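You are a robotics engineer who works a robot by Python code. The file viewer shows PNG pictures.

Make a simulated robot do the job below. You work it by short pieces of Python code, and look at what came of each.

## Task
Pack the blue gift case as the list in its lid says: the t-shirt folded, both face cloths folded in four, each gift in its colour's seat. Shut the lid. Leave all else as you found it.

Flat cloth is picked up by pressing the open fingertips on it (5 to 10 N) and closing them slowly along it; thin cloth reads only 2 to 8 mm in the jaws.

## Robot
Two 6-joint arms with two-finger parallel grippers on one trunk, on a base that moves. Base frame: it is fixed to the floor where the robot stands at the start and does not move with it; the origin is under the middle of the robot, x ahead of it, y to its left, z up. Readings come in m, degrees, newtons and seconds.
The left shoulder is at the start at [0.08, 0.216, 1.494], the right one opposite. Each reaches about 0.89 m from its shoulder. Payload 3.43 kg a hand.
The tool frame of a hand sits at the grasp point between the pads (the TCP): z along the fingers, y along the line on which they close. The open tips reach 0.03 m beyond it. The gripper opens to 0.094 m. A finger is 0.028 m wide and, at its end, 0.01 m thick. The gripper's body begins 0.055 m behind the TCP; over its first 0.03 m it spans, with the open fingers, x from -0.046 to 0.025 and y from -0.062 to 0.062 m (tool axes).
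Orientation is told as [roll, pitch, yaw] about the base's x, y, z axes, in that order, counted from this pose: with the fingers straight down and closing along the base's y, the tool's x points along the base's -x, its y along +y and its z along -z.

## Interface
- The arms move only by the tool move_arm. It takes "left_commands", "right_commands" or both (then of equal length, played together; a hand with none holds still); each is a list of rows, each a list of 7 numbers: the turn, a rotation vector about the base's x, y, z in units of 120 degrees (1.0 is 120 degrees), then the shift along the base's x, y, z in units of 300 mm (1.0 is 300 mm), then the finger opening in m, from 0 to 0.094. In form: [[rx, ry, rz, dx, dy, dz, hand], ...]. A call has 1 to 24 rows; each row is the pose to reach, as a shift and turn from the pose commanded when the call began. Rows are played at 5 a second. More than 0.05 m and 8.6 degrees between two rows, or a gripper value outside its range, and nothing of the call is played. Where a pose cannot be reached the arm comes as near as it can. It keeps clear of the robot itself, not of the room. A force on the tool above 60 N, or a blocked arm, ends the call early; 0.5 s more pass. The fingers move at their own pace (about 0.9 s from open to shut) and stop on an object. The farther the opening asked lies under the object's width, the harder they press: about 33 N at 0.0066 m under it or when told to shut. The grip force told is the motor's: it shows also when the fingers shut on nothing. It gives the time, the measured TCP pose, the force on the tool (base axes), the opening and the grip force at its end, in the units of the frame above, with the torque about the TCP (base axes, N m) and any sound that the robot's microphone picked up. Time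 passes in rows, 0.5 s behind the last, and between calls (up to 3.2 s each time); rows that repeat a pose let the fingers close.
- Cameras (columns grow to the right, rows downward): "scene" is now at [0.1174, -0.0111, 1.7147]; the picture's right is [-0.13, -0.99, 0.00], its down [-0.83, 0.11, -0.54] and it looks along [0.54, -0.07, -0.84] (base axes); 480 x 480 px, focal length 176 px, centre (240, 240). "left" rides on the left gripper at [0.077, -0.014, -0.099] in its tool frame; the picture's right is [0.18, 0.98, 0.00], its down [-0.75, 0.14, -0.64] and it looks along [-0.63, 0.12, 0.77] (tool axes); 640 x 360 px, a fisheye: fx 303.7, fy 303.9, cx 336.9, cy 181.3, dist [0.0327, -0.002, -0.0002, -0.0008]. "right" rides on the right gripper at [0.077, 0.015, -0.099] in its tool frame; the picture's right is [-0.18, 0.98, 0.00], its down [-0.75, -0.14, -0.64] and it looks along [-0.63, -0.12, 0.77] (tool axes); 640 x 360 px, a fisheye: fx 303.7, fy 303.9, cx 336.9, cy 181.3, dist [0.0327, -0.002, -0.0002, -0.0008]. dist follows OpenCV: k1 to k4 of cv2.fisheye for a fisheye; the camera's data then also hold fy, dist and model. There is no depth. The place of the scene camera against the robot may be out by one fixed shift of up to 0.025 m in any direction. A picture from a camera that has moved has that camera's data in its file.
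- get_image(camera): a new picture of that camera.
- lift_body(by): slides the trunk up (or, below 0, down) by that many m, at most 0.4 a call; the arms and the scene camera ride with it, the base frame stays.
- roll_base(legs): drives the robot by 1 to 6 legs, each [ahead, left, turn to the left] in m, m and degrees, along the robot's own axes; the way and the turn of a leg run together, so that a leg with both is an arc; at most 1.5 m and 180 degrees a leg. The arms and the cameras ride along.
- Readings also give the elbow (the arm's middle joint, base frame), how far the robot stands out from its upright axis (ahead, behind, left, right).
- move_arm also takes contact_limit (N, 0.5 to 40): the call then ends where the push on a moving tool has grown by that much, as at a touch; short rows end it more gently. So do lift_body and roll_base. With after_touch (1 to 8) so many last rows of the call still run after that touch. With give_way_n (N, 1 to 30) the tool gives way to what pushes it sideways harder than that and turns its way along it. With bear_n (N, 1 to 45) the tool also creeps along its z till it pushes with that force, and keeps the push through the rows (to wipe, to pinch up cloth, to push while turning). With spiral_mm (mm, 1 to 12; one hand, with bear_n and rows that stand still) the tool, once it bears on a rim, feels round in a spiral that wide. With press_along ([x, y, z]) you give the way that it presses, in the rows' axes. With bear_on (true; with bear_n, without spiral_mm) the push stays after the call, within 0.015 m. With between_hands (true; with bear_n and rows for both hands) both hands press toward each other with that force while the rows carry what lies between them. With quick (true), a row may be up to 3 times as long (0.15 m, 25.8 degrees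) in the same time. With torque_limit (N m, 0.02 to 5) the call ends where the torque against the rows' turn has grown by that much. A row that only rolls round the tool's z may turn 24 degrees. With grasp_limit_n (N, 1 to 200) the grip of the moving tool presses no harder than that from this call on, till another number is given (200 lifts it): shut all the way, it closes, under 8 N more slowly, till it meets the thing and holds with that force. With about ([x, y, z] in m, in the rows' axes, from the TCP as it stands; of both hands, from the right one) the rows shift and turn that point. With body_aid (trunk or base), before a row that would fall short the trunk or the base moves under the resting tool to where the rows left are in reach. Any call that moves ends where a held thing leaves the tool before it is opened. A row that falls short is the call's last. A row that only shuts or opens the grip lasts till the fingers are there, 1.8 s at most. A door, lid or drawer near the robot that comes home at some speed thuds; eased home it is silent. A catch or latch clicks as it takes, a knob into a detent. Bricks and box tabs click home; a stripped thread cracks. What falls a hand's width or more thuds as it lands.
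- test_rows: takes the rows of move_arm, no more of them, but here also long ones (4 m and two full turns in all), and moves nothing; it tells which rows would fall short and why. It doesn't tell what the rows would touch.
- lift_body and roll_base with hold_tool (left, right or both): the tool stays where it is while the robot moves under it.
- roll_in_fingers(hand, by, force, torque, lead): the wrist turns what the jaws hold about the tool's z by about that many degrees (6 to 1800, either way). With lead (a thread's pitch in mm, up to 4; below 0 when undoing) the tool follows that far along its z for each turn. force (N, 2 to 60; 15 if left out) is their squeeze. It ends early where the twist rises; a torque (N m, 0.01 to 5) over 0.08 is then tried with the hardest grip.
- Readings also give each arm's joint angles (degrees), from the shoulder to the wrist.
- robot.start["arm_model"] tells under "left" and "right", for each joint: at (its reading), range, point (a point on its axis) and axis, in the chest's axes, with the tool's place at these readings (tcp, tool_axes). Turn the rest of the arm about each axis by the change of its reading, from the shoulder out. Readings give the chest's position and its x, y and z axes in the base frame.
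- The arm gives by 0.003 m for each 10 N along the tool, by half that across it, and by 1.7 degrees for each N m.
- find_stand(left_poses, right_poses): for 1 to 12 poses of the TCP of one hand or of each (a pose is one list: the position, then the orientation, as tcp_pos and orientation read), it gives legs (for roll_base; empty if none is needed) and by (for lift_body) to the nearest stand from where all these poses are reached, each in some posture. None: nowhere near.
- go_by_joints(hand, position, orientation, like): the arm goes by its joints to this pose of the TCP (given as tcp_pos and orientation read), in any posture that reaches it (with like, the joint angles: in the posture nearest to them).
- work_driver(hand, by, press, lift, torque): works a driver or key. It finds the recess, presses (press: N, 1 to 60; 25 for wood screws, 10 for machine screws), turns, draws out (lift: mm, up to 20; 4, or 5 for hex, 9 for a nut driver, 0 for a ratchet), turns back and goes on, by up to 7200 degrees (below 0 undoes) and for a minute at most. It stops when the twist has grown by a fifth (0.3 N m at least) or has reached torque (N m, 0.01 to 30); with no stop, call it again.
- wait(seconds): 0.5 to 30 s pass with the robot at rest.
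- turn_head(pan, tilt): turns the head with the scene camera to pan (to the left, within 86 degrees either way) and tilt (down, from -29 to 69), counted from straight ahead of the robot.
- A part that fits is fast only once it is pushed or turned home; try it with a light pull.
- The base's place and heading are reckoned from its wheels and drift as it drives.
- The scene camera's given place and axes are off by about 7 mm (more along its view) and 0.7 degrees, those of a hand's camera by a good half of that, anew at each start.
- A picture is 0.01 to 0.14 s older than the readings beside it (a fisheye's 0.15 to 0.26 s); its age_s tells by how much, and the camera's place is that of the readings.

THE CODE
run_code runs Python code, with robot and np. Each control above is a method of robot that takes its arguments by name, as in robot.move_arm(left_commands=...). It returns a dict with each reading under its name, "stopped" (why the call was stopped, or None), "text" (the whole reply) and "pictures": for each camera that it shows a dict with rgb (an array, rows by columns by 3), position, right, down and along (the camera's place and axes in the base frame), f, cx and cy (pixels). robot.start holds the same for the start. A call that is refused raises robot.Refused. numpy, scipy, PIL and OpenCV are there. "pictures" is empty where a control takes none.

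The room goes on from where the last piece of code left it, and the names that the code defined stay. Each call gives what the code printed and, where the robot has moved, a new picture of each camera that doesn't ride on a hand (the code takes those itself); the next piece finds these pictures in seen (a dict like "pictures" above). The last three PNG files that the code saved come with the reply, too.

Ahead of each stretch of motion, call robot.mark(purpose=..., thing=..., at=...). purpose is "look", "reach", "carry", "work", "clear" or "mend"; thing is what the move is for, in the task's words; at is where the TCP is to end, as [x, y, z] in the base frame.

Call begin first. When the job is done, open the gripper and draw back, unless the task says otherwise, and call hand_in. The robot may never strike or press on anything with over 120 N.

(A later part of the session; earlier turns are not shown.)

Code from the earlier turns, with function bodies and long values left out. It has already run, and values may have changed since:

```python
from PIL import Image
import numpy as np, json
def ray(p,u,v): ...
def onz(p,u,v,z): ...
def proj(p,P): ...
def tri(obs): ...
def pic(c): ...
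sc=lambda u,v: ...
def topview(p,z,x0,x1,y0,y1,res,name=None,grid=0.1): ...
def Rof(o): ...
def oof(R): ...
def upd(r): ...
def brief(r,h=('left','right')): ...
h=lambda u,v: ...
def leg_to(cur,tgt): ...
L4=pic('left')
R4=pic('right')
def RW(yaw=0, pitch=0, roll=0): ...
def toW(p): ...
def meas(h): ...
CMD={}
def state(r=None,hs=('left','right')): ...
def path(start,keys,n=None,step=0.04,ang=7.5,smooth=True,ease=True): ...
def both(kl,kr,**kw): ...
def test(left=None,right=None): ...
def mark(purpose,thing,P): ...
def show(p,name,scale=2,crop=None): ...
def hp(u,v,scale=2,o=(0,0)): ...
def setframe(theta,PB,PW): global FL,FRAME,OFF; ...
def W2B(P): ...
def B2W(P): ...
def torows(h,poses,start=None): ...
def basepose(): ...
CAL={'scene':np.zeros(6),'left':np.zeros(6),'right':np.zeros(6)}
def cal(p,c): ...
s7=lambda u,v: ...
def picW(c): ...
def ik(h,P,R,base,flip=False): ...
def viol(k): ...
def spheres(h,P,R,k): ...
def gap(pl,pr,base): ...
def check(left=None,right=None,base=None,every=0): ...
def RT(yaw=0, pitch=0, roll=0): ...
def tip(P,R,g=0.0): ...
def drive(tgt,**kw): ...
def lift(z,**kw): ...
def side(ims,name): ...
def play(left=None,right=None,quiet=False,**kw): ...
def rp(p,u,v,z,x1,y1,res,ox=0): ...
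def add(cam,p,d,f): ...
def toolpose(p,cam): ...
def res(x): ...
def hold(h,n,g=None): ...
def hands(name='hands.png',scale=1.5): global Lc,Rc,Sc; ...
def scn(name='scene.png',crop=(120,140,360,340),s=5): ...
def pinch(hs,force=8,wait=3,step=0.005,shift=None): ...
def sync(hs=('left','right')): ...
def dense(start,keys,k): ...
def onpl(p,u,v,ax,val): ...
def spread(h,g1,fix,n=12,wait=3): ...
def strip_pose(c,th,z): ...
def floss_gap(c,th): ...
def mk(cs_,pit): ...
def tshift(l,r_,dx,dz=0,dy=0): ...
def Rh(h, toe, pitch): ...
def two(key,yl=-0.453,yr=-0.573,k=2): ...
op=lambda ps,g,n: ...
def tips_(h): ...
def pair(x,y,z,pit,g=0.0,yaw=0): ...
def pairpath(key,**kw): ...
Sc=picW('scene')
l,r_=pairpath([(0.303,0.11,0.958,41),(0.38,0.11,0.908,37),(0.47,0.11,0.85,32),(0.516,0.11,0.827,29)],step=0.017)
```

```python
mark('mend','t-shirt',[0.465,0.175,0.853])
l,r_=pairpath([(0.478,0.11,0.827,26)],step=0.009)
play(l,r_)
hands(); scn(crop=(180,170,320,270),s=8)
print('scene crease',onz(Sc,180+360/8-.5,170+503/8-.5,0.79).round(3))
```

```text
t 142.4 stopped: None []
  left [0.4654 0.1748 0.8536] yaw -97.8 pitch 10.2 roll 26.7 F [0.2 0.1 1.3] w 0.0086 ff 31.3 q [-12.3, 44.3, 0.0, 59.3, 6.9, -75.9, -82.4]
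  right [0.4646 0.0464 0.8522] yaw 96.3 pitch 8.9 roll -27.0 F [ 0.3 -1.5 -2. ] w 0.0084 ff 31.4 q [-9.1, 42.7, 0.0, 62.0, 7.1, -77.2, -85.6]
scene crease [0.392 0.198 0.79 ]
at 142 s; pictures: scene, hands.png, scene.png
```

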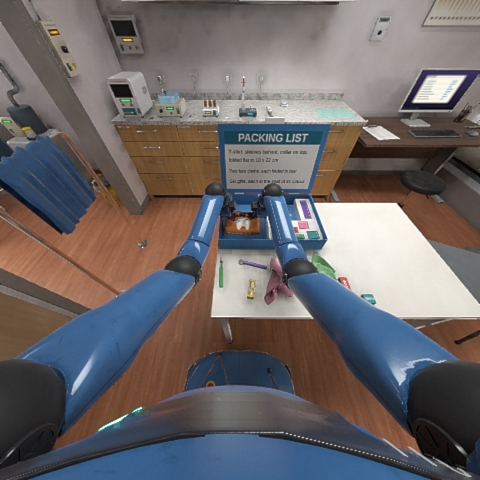

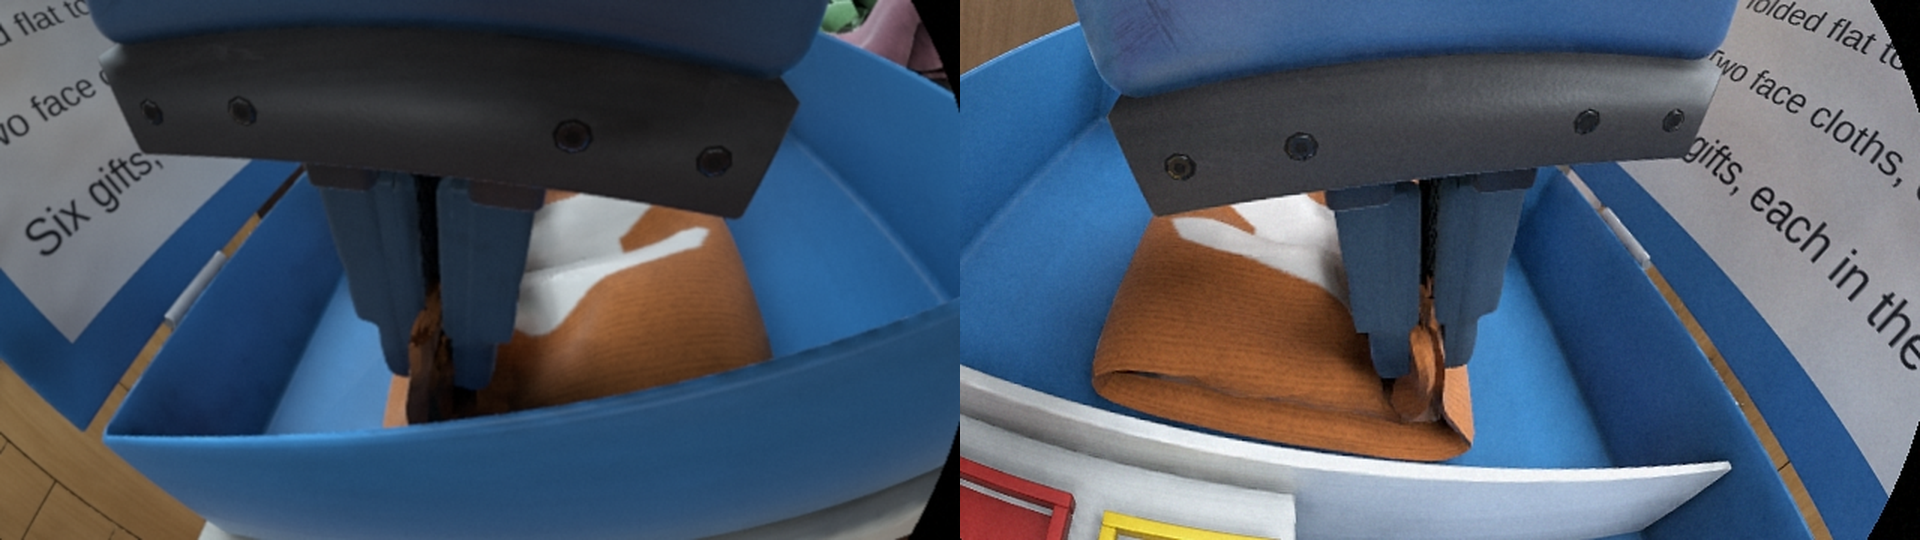

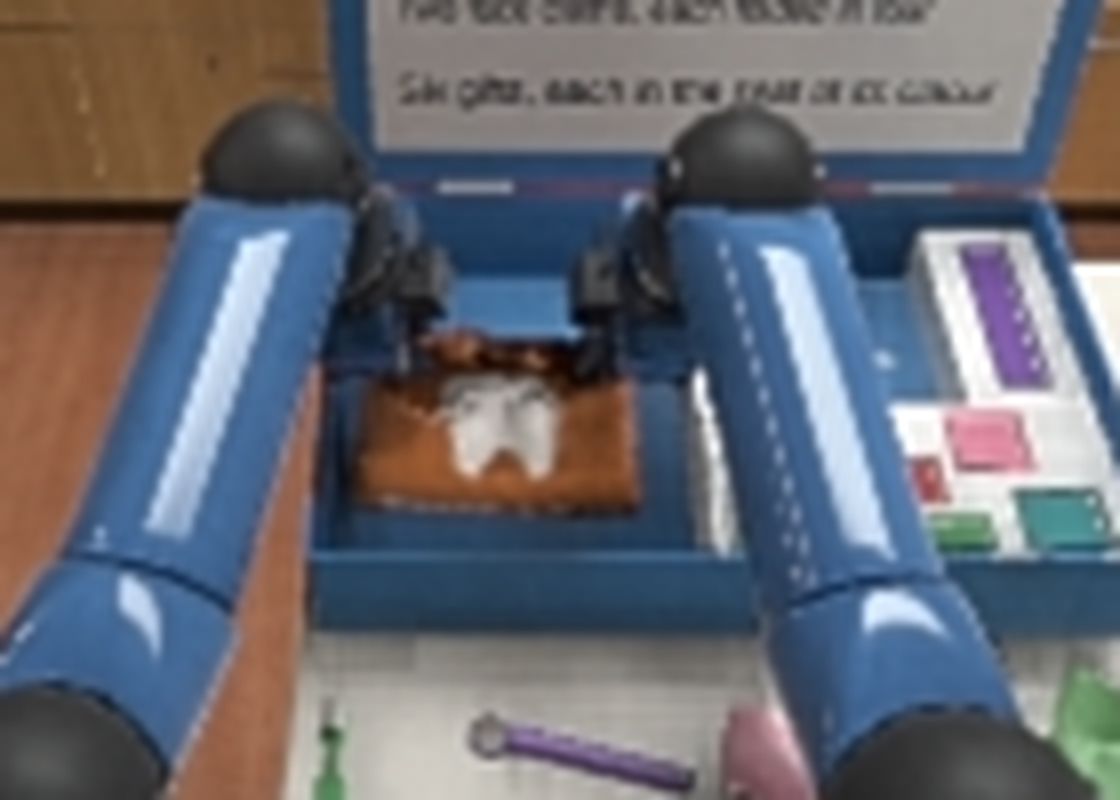

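```python
mark('carry','t-shirt',[0.5,0.175,0.85])
l,r_=pairpath([(0.512,0.11,0.828,28)],step=0.012)
key=[(0.52,0.11,0.834,29,0.03),(0.527,0.11,0.84,30,0.05),(0.534,0.11,0.847,31,0.055),(0.538,0.11,0.862,32,0.055),(0.532,0.11,0.885,32,0.055),(0.51,0.11,0.905,30,0.06),(0.475,0.11,0.91,26,0.065)]
for k in key:
    a,b=pair(*k); l.append(a); r_.append(b)
check(l,r_); play(l,r_)
hands(); scn(crop=(180,170,320,270),s=8)
```

```text
worst violation L -5.5 R -7.8, gap 0.066
t 145.6 stopped: None []
  left [0.4626 0.1749 0.9378] yaw -97.6 pitch 10.2 roll 26.8 F [-0.2  0.6 -0.9] w 0.065 ff 0.1 q [-12.4, 47.4, 0.0, 68.7, 6.6, -88.3, -80.7]
  right [0.4618 0.0464 0.9353] yaw 96.3 pitch 8.9 roll -26.8 F [-0.3 -1.5 -1.7] w 0.0652 ff 0.0 q [-9.1, 46.3, 0.0, 70.7, 7.0, -89.6, -84.2]
at 146 s; pictures: scene, hands.png, scene.png
```

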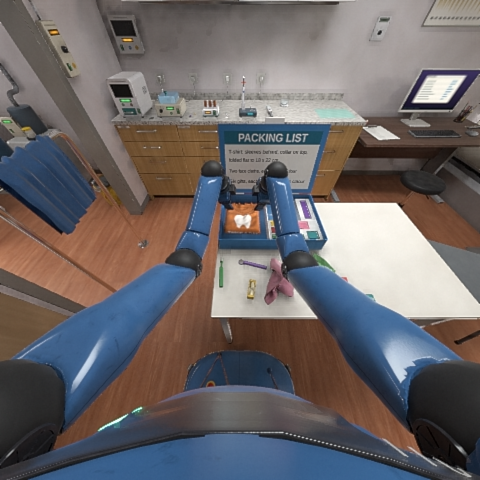

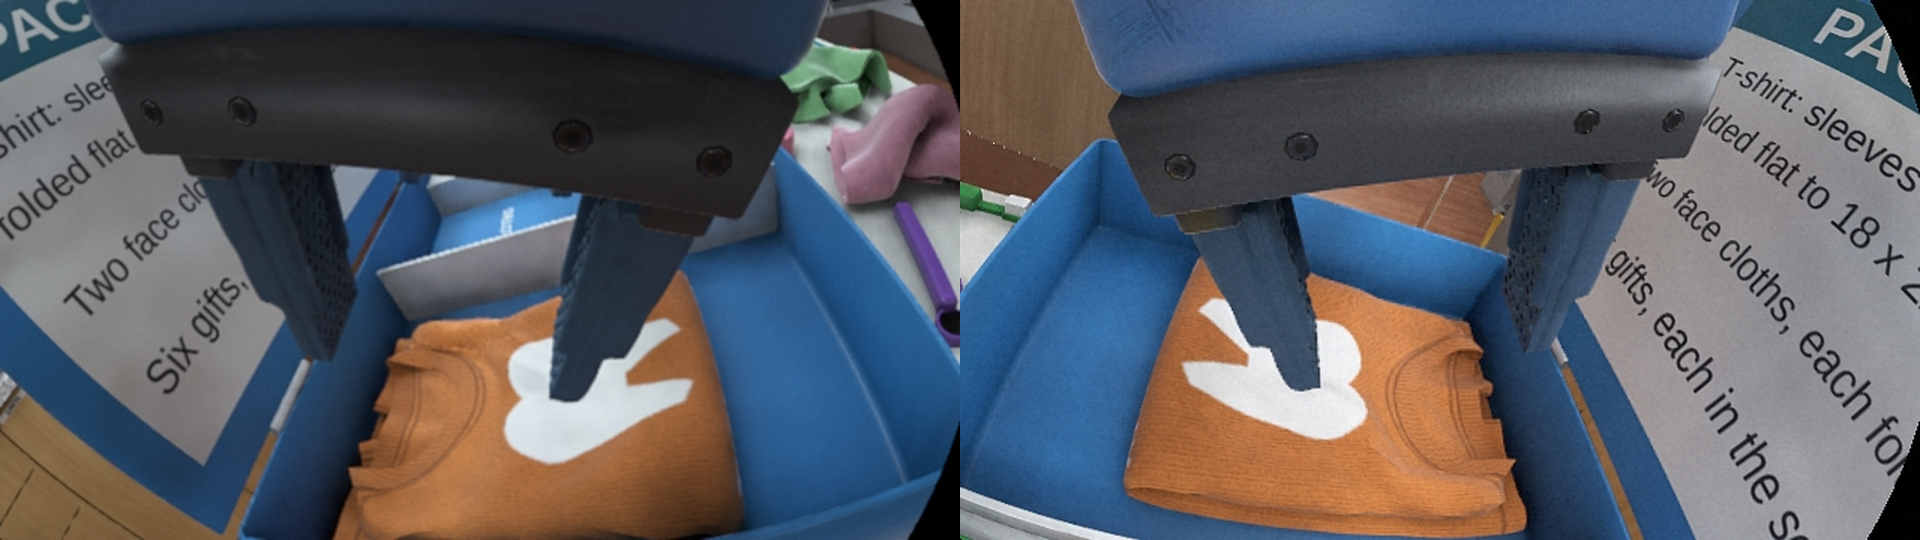

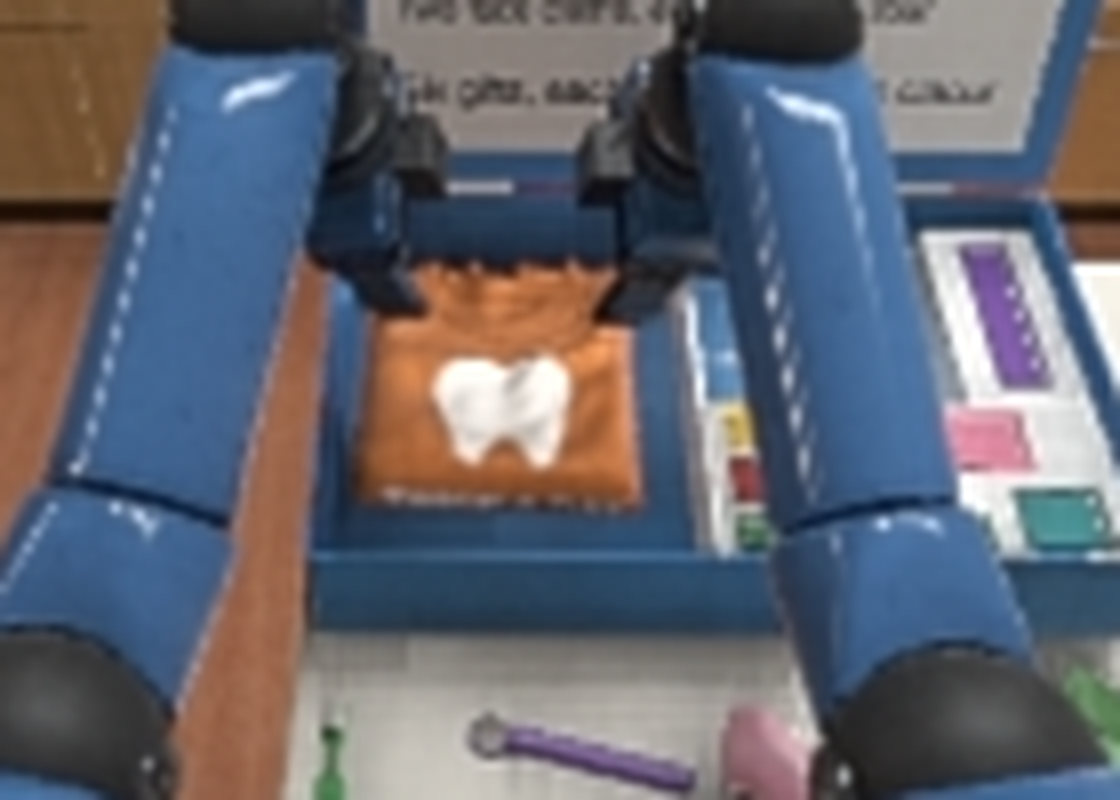

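```python
print('neck L',tri([(Lc,*hp(349,466,1.5)),(Rc,*hp(524,349,1.5))]),'neck R',tri([(Lc,*hp(397,339,1.5)),(Rc,*hp(553,458,1.5))]))
print('root L',tri([(Lc,*hp(691,380,1.5)),(Rc,*hp(241,312,1.5))]),'root R',tri([(Lc,*hp(679,332,1.5)),(Rc,*hp(224,363,1.5))]))
side([topview(Lc,0.80,0.3,0.65,-0.03,0.25,0.0005,None,0.025),topview(Rc,0.80,0.3,0.65,-0.03,0.25,0.0005,None,0.025)],'b.png')
```

```text
neck L (array([0.5866, 0.1502, 0.8146]), array([0.0012, 0.0012])) neck R (array([0.5734, 0.0584, 0.823 ]), array([0.0012, 0.0012]))
root L (array([0.3997, 0.1301, 0.8184]), array([0.0006, 0.0006])) root R (array([0.398 , 0.096 , 0.8155]), array([0., 0.]))
at 146 s; pictures: b.png
```

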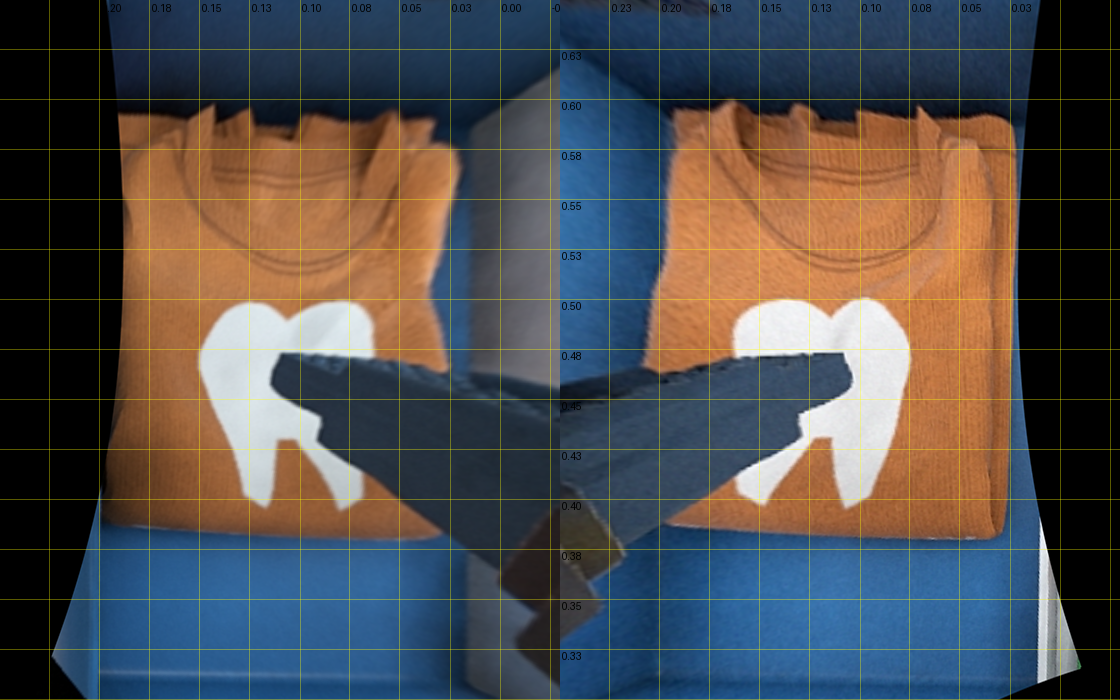

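```python
mark('clear','t-shirt',[0.1,0.15,0.97])
lift(1.38)
l,r_=both([tip((0.11,0.14,0.95),RW(-20,16),0.094)],[tip((0.10,-0.09,0.95),RW(0,16),0.094)],step=0.045)
check(l,r_); mark('reach','face cloths',r_[-1][0]); play(l,r_)
hands(); La,Ra,Sa=Lc,Rc,Sc
show(Lc,'left.png',2.5); show(Rc,'right.png',2.5)
```

```text
None base [-0.285  0.138 -0.66   1.38 ]
worst violation L -2.1 R -2.0, gap 0.064
t 151.4 stopped: None []
  left [0.1024 0.143  0.9788] yaw -20.1 pitch 16.1 roll -0.3 F [-1.6  0.2  1.1] w 0.094 ff 0.0 q [-36.2, 0.3, 0.0, 126.0, -4.6, -110.7, 14.5]
  right [ 0.0914 -0.0894  0.9804] yaw 0.2 pitch 15.8 roll 0.1 F [-1.  -1.4 -0.3] w 0.094 ff 0.0 q [2.2, -10.9, 0.0, 137.6, 1.1, -111.0, -2.6]
at 151 s; pictures: scene, hands.png, left.png, right.png
```

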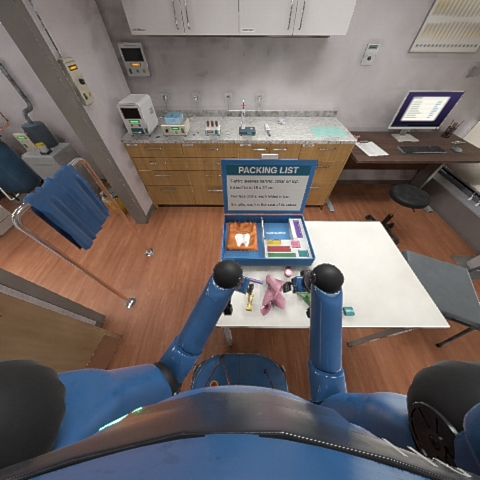

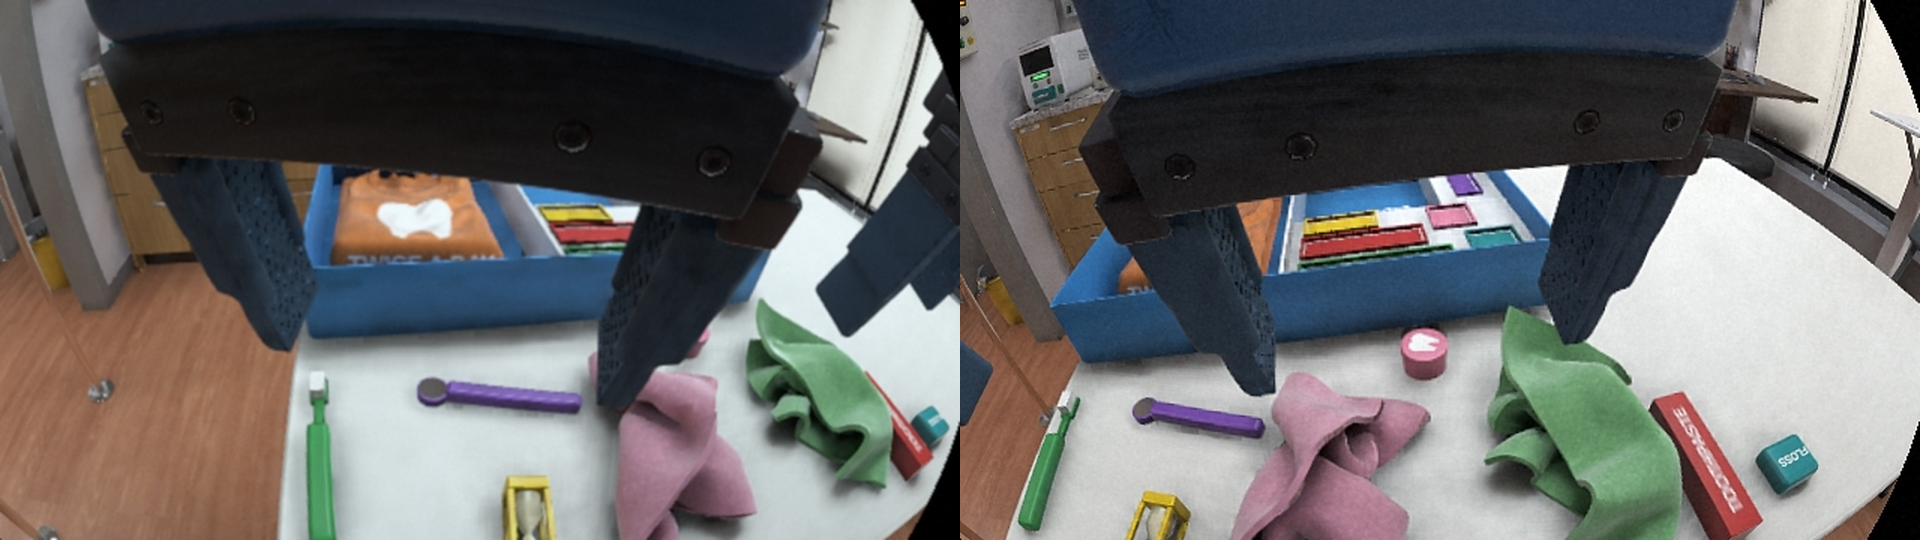

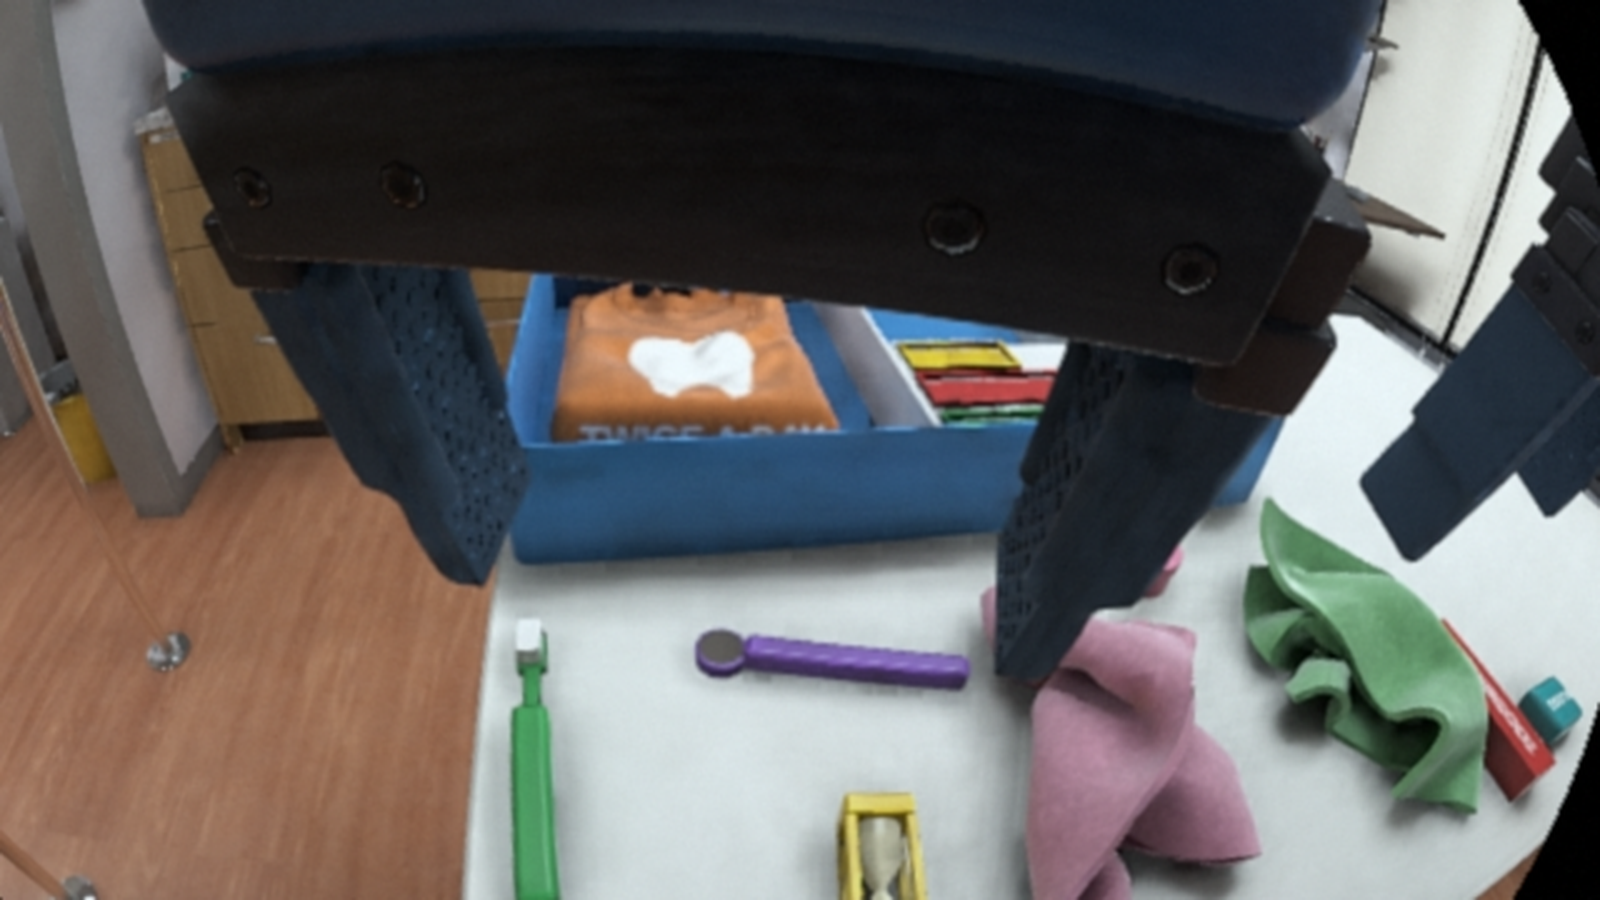

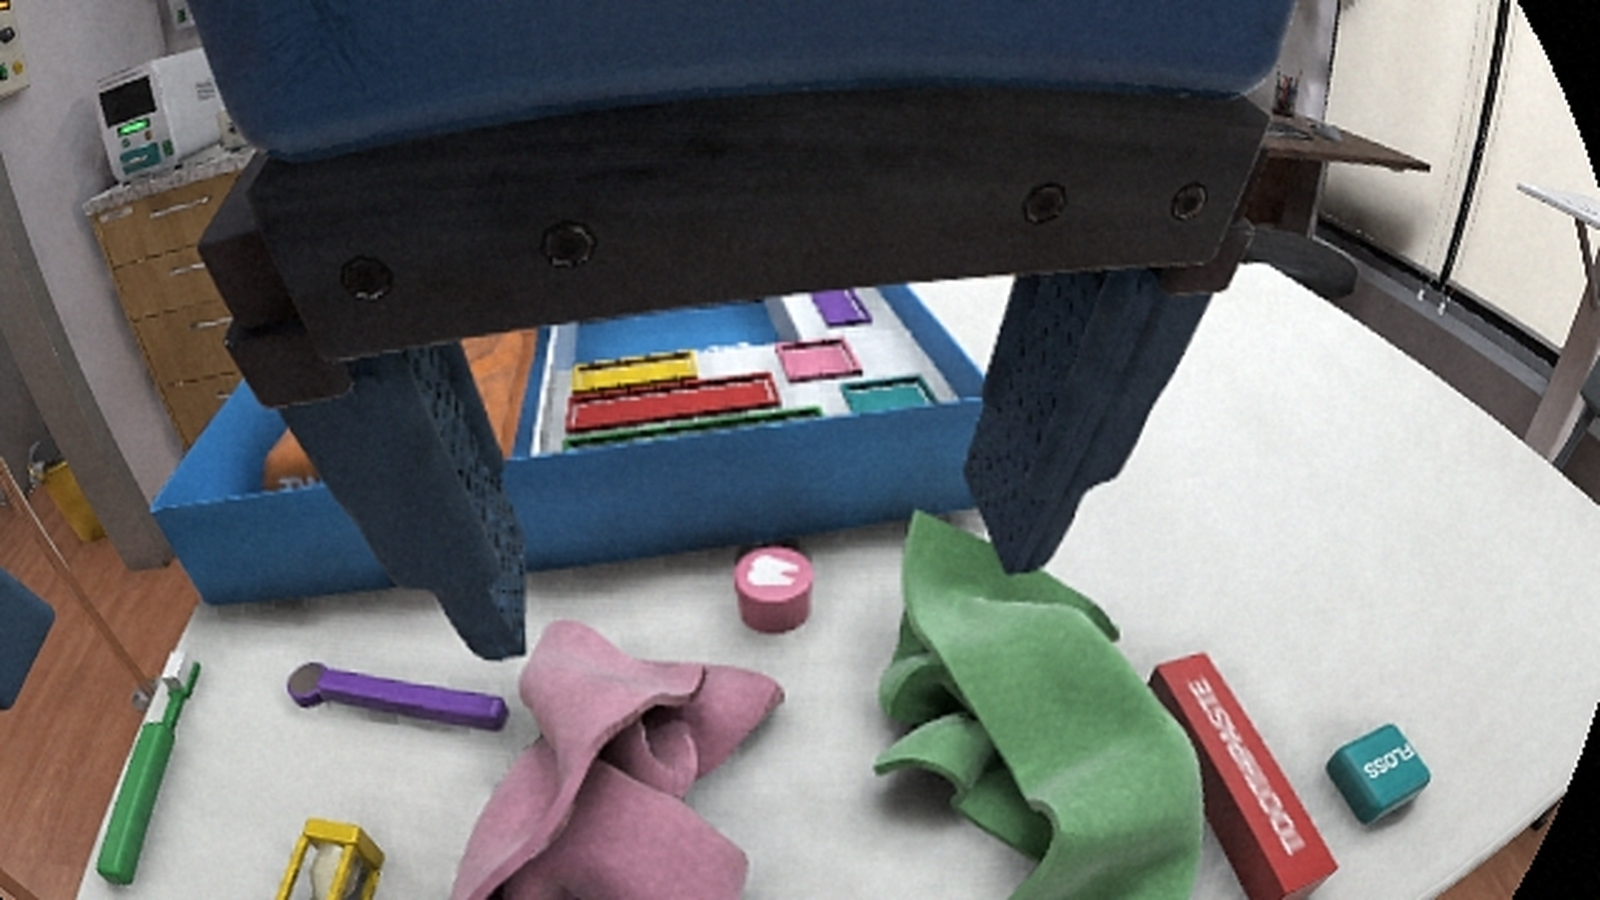

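```python
def crop_at(p,P,half=0.13,out=600):
    P=np.array(P,float); uv=proj(p,P); d=np.linalg.norm(P-p['position']); s=half/d*p['f']
    im=Image.fromarray(p['rgb']); 
    if p.get('model')=='fisheye': im=im.rotate(180); uv=np.array([639,359])-uv
    box=(int(uv[0]-s),int(uv[1]-s),int(uv[0]-s)+int(2*s),int(uv[1]-s)+int(2*s)); sc_=out/int(2*s)
    im=im.crop(box).resize((out,out),Image.LANCZOS)
    f=(lambda u,v:hp(u,v,sc_,box[:2])) if p.get('model')=='fisheye' else (lambda u,v:(box[0]+u/sc_-0.5,box[1]+v/sc_-0.5))
    return im,f
def multi(ps,P,name,half=0.13,out=600):
    r=[crop_at(p,P,half,out) for p in ps]; side([x[0] for x in r],name)
    return lambda i,u,v:(ps[i],*r[i][1](u-i*out,v))
L4c=cal(toW(L4),CAL['left']);R4c=cal(toW(R4),CAL['right'])
fg=multi([La,Ra,R4c],[0.14,-0.2,0.8],'a.png')
fp=multi([La,Ra,L4c],[0.13,-0.02,0.8],'b.png')
```

```text
at 151 s; pictures: a.png, b.png
```

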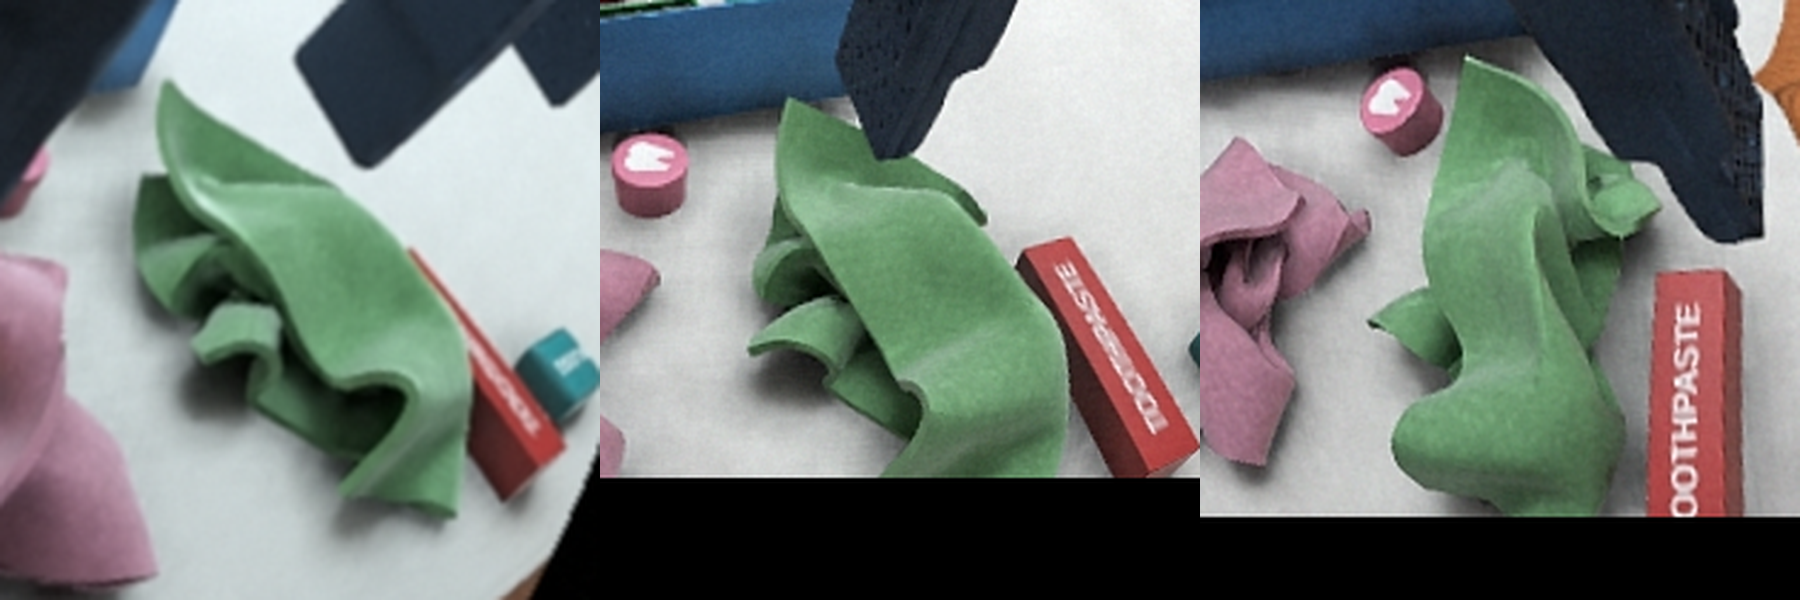

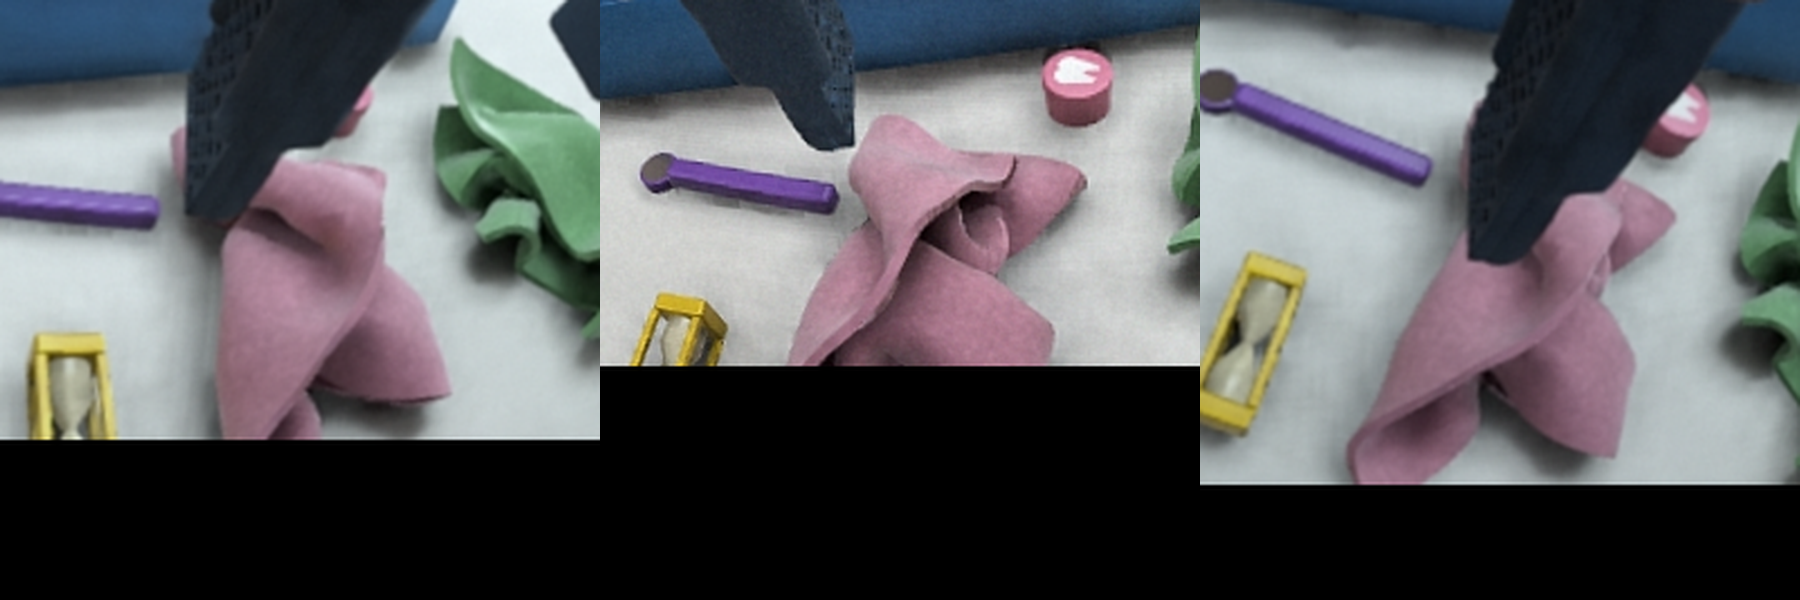

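```python
print('A',tri([fg(0,165,80),fg(1,790,98)]),tri([fg(0,165,80),fg(1,790,98),fg(2,1467,57)]))
print('edge1',tri([fg(0,175,190),fg(1,782,200)]))
print('D',tri([fg(0,200,360),fg(1,750,352)]))
print('ridge',tri([fg(0,335,380),fg(1,897,378)]))
print('B',[onz(*fg(0,343,493),z).round(3) for z in(0.785,0.8,0.81)])
print('pinkA',tri([fp(0,385,172),fp(1,1015,157)]))
def epi(o,p,zs): return [(z,proj(p,onz(*o,z)).round(1)) for z in zs]
Ls=La
fs=multi([La,Ra,R4c],[0.22,-0.19,0.825],'a.png',half=0.06)
topview(Sa,0.80,0,0.35,-0.42,0.25,0.0006,'b.png',0.05)
```

```text
A (array([ 0.2388, -0.1809,  0.8342]), array([0.0005, 0.0005])) (array([ 0.2398, -0.1818,  0.8334]), array([0.0007, 0.0005, 0.0003]))
edge1 (array([ 0.1987, -0.165 ,  0.8123]), array([0.0005, 0.0005]))
D (array([ 0.1343, -0.1325,  0.7989]), array([0.0006, 0.0006]))
ridge (array([ 0.1051, -0.1818,  0.8034]), array([0.0006, 0.0006]))
B [array([ 0.07 , -0.171,  0.785]), array([ 0.067, -0.152,  0.8  ]), array([ 0.065, -0.14 ,  0.81 ])]
pinkA (array([ 0.1702, -0.0749,  0.8291]), array([0.0044, 0.0044]))
at 151 s; pictures: a.png, b.png
```

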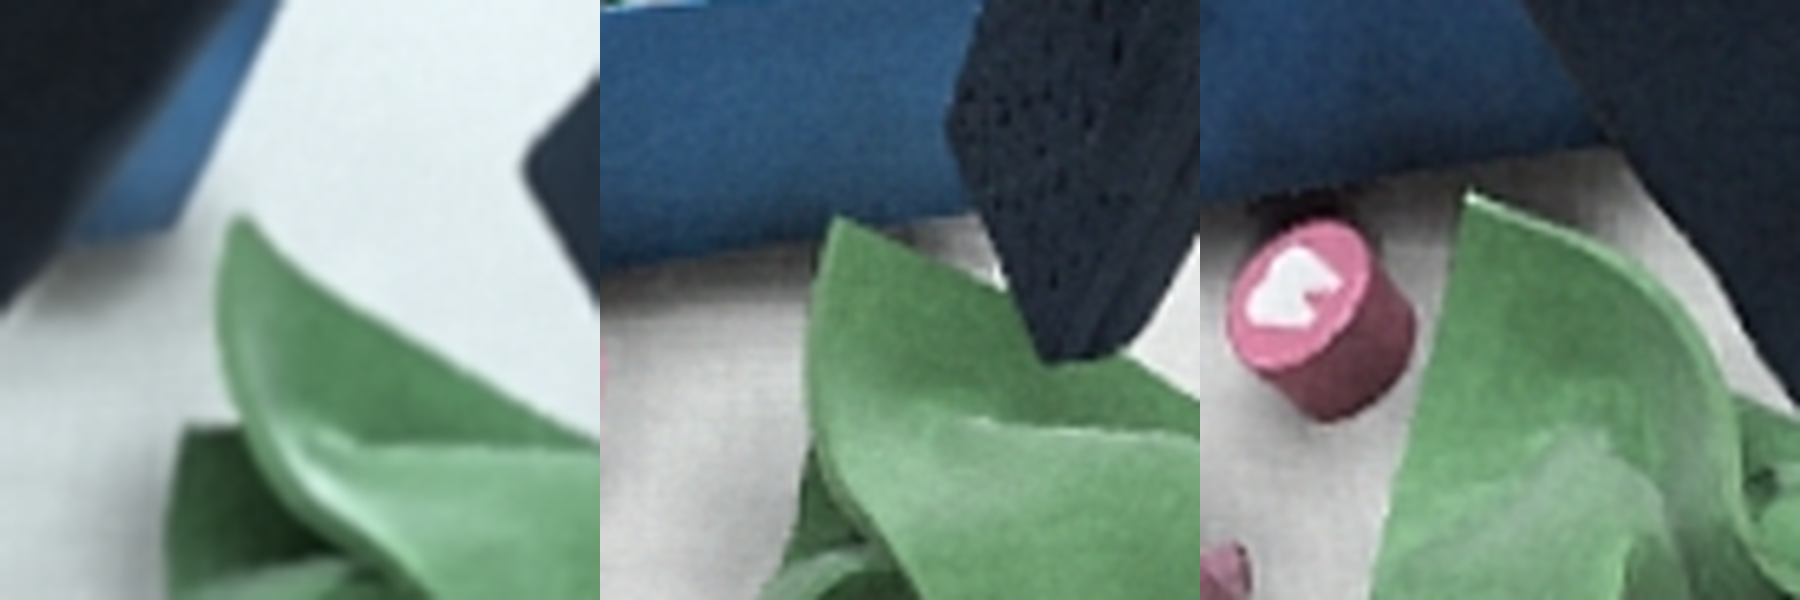

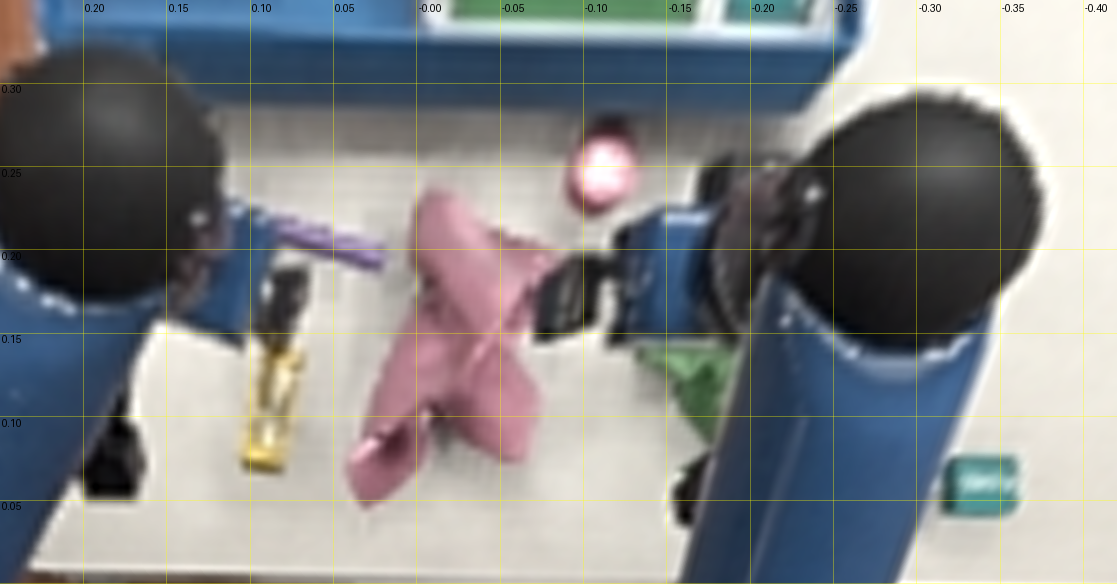

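```python
mark('reach','green face cloth',[0.235,-0.185,0.9])
drive([-0.27,-0.41,0]); state()
Lb,Rb,Sb=picW('left'),picW('right'),picW('scene')
l,r_=both([tip((0.19,-0.25,0.92),RW(-55,8),0.07),tip((0.232,-0.186,0.885),RT(-85,4),0.05)],[tip((0.13,-0.60,0.93),RW(30,16),0.08)],step=0.04)
check(l,r_); play(l,r_)
hands(); show(Lc,'left.png',2.5)
topview(Sb,0.80,0,0.35,-0.42,0.25,0.0006,'b.png',0.05)
```

```text
leg [ 0.019 -0.548  0.66 ] None base [-0.272 -0.41  -0.286  1.38 ] [0.43, 0.39, 0.36, 0.36]
  left [ 0.1163 -0.4033  0.9786] yaw -19.7 pitch 16.1 roll -0.3 F [ 0.7 -0.5  0.7] w 0.094 ff 0.0 q [-36.2, 0.2, 0.0, 126.1, -4.6, -110.8, 14.5]
  right [ 0.1069 -0.6357  0.9805] yaw 0.6 pitch 15.8 roll 0.1 F [-1.1 -1.9 -2.1] w 0.094 ff 0.1 q [2.2, -10.8, 0.0, 137.6, 1.1, -111.0, -2.6]
worst violation L 2.1 R -2.3, gap 0.127
t 158.0 stopped: None []
  left [ 0.2297 -0.187   0.9148] yaw -85.2 pitch 0.4 roll 3.9 F [-2.4  0.9  2.1] w 0.0504 ff 0.1 q [1.6, 10.1, 0.0, 102.9, 0.2, -109.0, -86.5]
  right [ 0.123  -0.6047  0.9587] yaw 29.9 pitch 15.9 roll -0.1 F [-0.3 -0.7 -0.9] w 0.08 ff 0.1 q [0.8, -9.0, 0.0, 131.6, 8.5, -108.6, -27.3]
at 158 s; pictures: scene, hands.png, left.png, b.png
```

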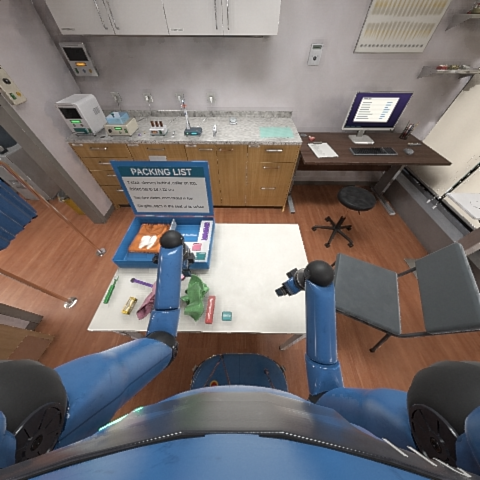

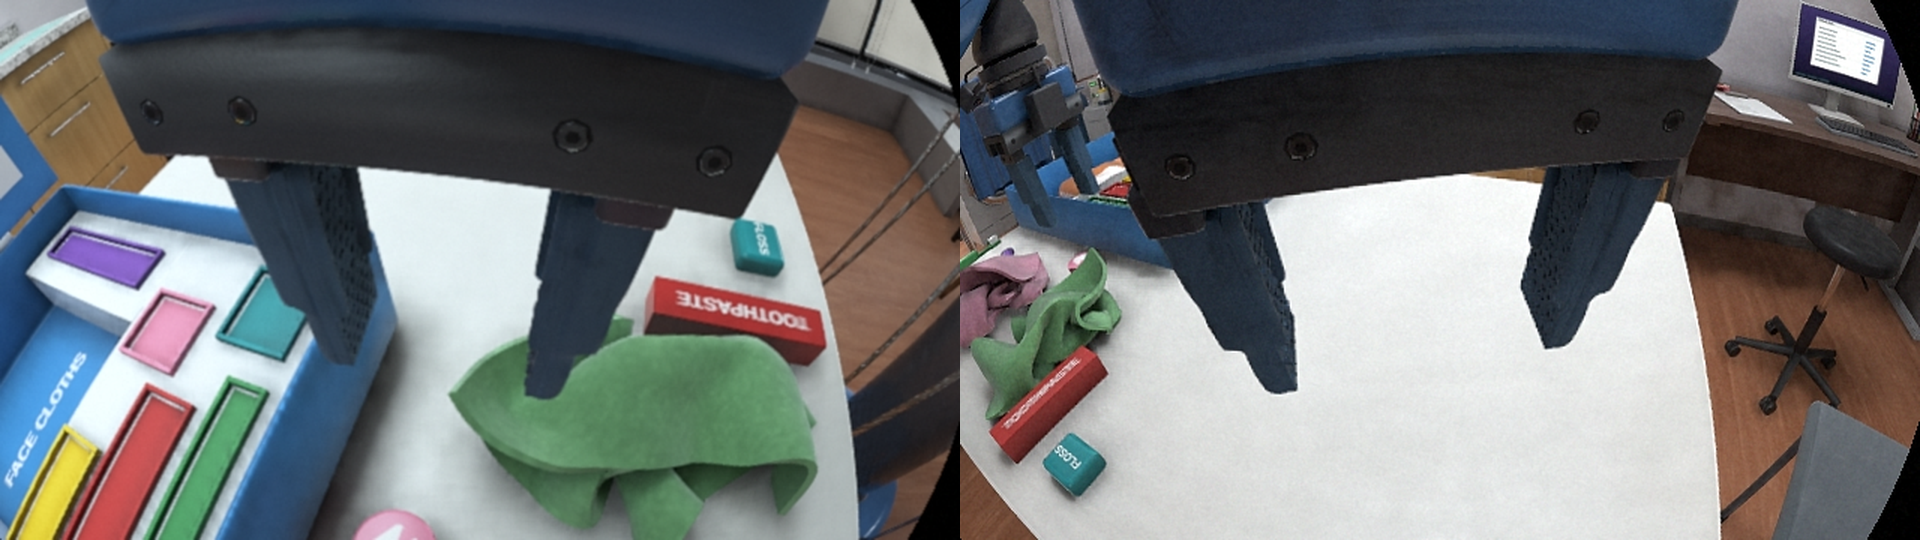

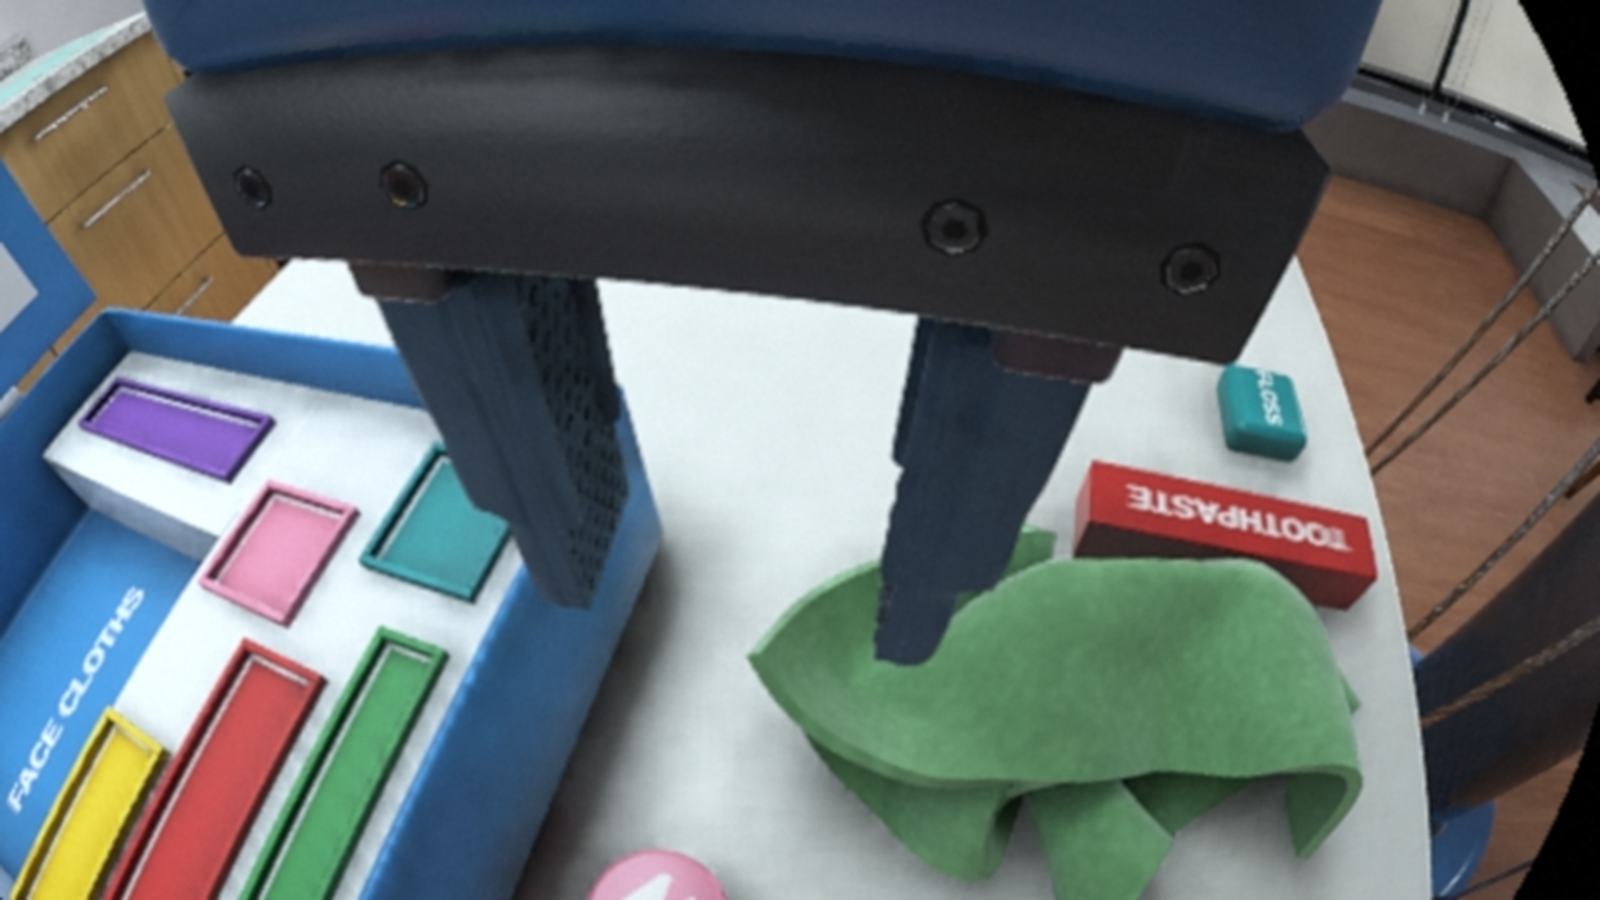

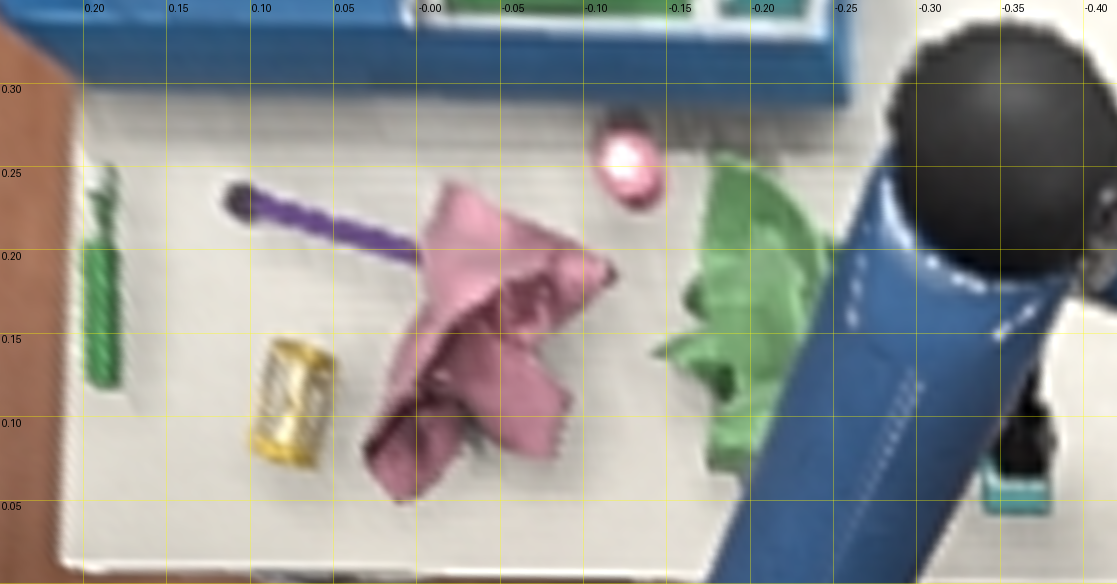

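```python
A,e=tri([(Lc,*hp(750,657,2.5)),(Rc,*hp(133,247,1.5))]); print(A,e, onz(Lc,*hp(750,657,2.5),0.834))
A=onz(Lc,*hp(750,657,2.5),(A[2]+0.834)/2)
u=np.array([np.cos(np.radians(8)),np.sin(np.radians(8)),0])
near=A-0.028*u; near[2]=0.813
R=RT(-82,0); c0=near+0.025*u
l=path(CMD['left'],[tip(c0+[0,0,0.035],R,0.05),tip(c0,R,0.05)],step=0.02)
for g in(0.04,0.03,0.02,0.012,0,0): l.append(tip(near+max(g,0.004)/2*u,R,g))
check(l); mark('reach','green face cloth',l[-1][0]); play(l)
hands()
```

```text
[ 0.2377 -0.1928  0.8353] [0.0021 0.0021] [ 0.23592928 -0.1925207   0.834     ]
worst violation L -5.4 R -4.5, gap 0.299
t 160.2 stopped: None []
  left [ 0.2103 -0.1967  0.8433] yaw -82.0 pitch -0.0 roll 0.1 F [0.1 1.7 1.2] w 0.0028 ff 32.9 q [0.2, 7.2, 0.0, 93.7, -0.1, -100.7, -81.9]
at 160 s; pictures: scene, hands.png
```

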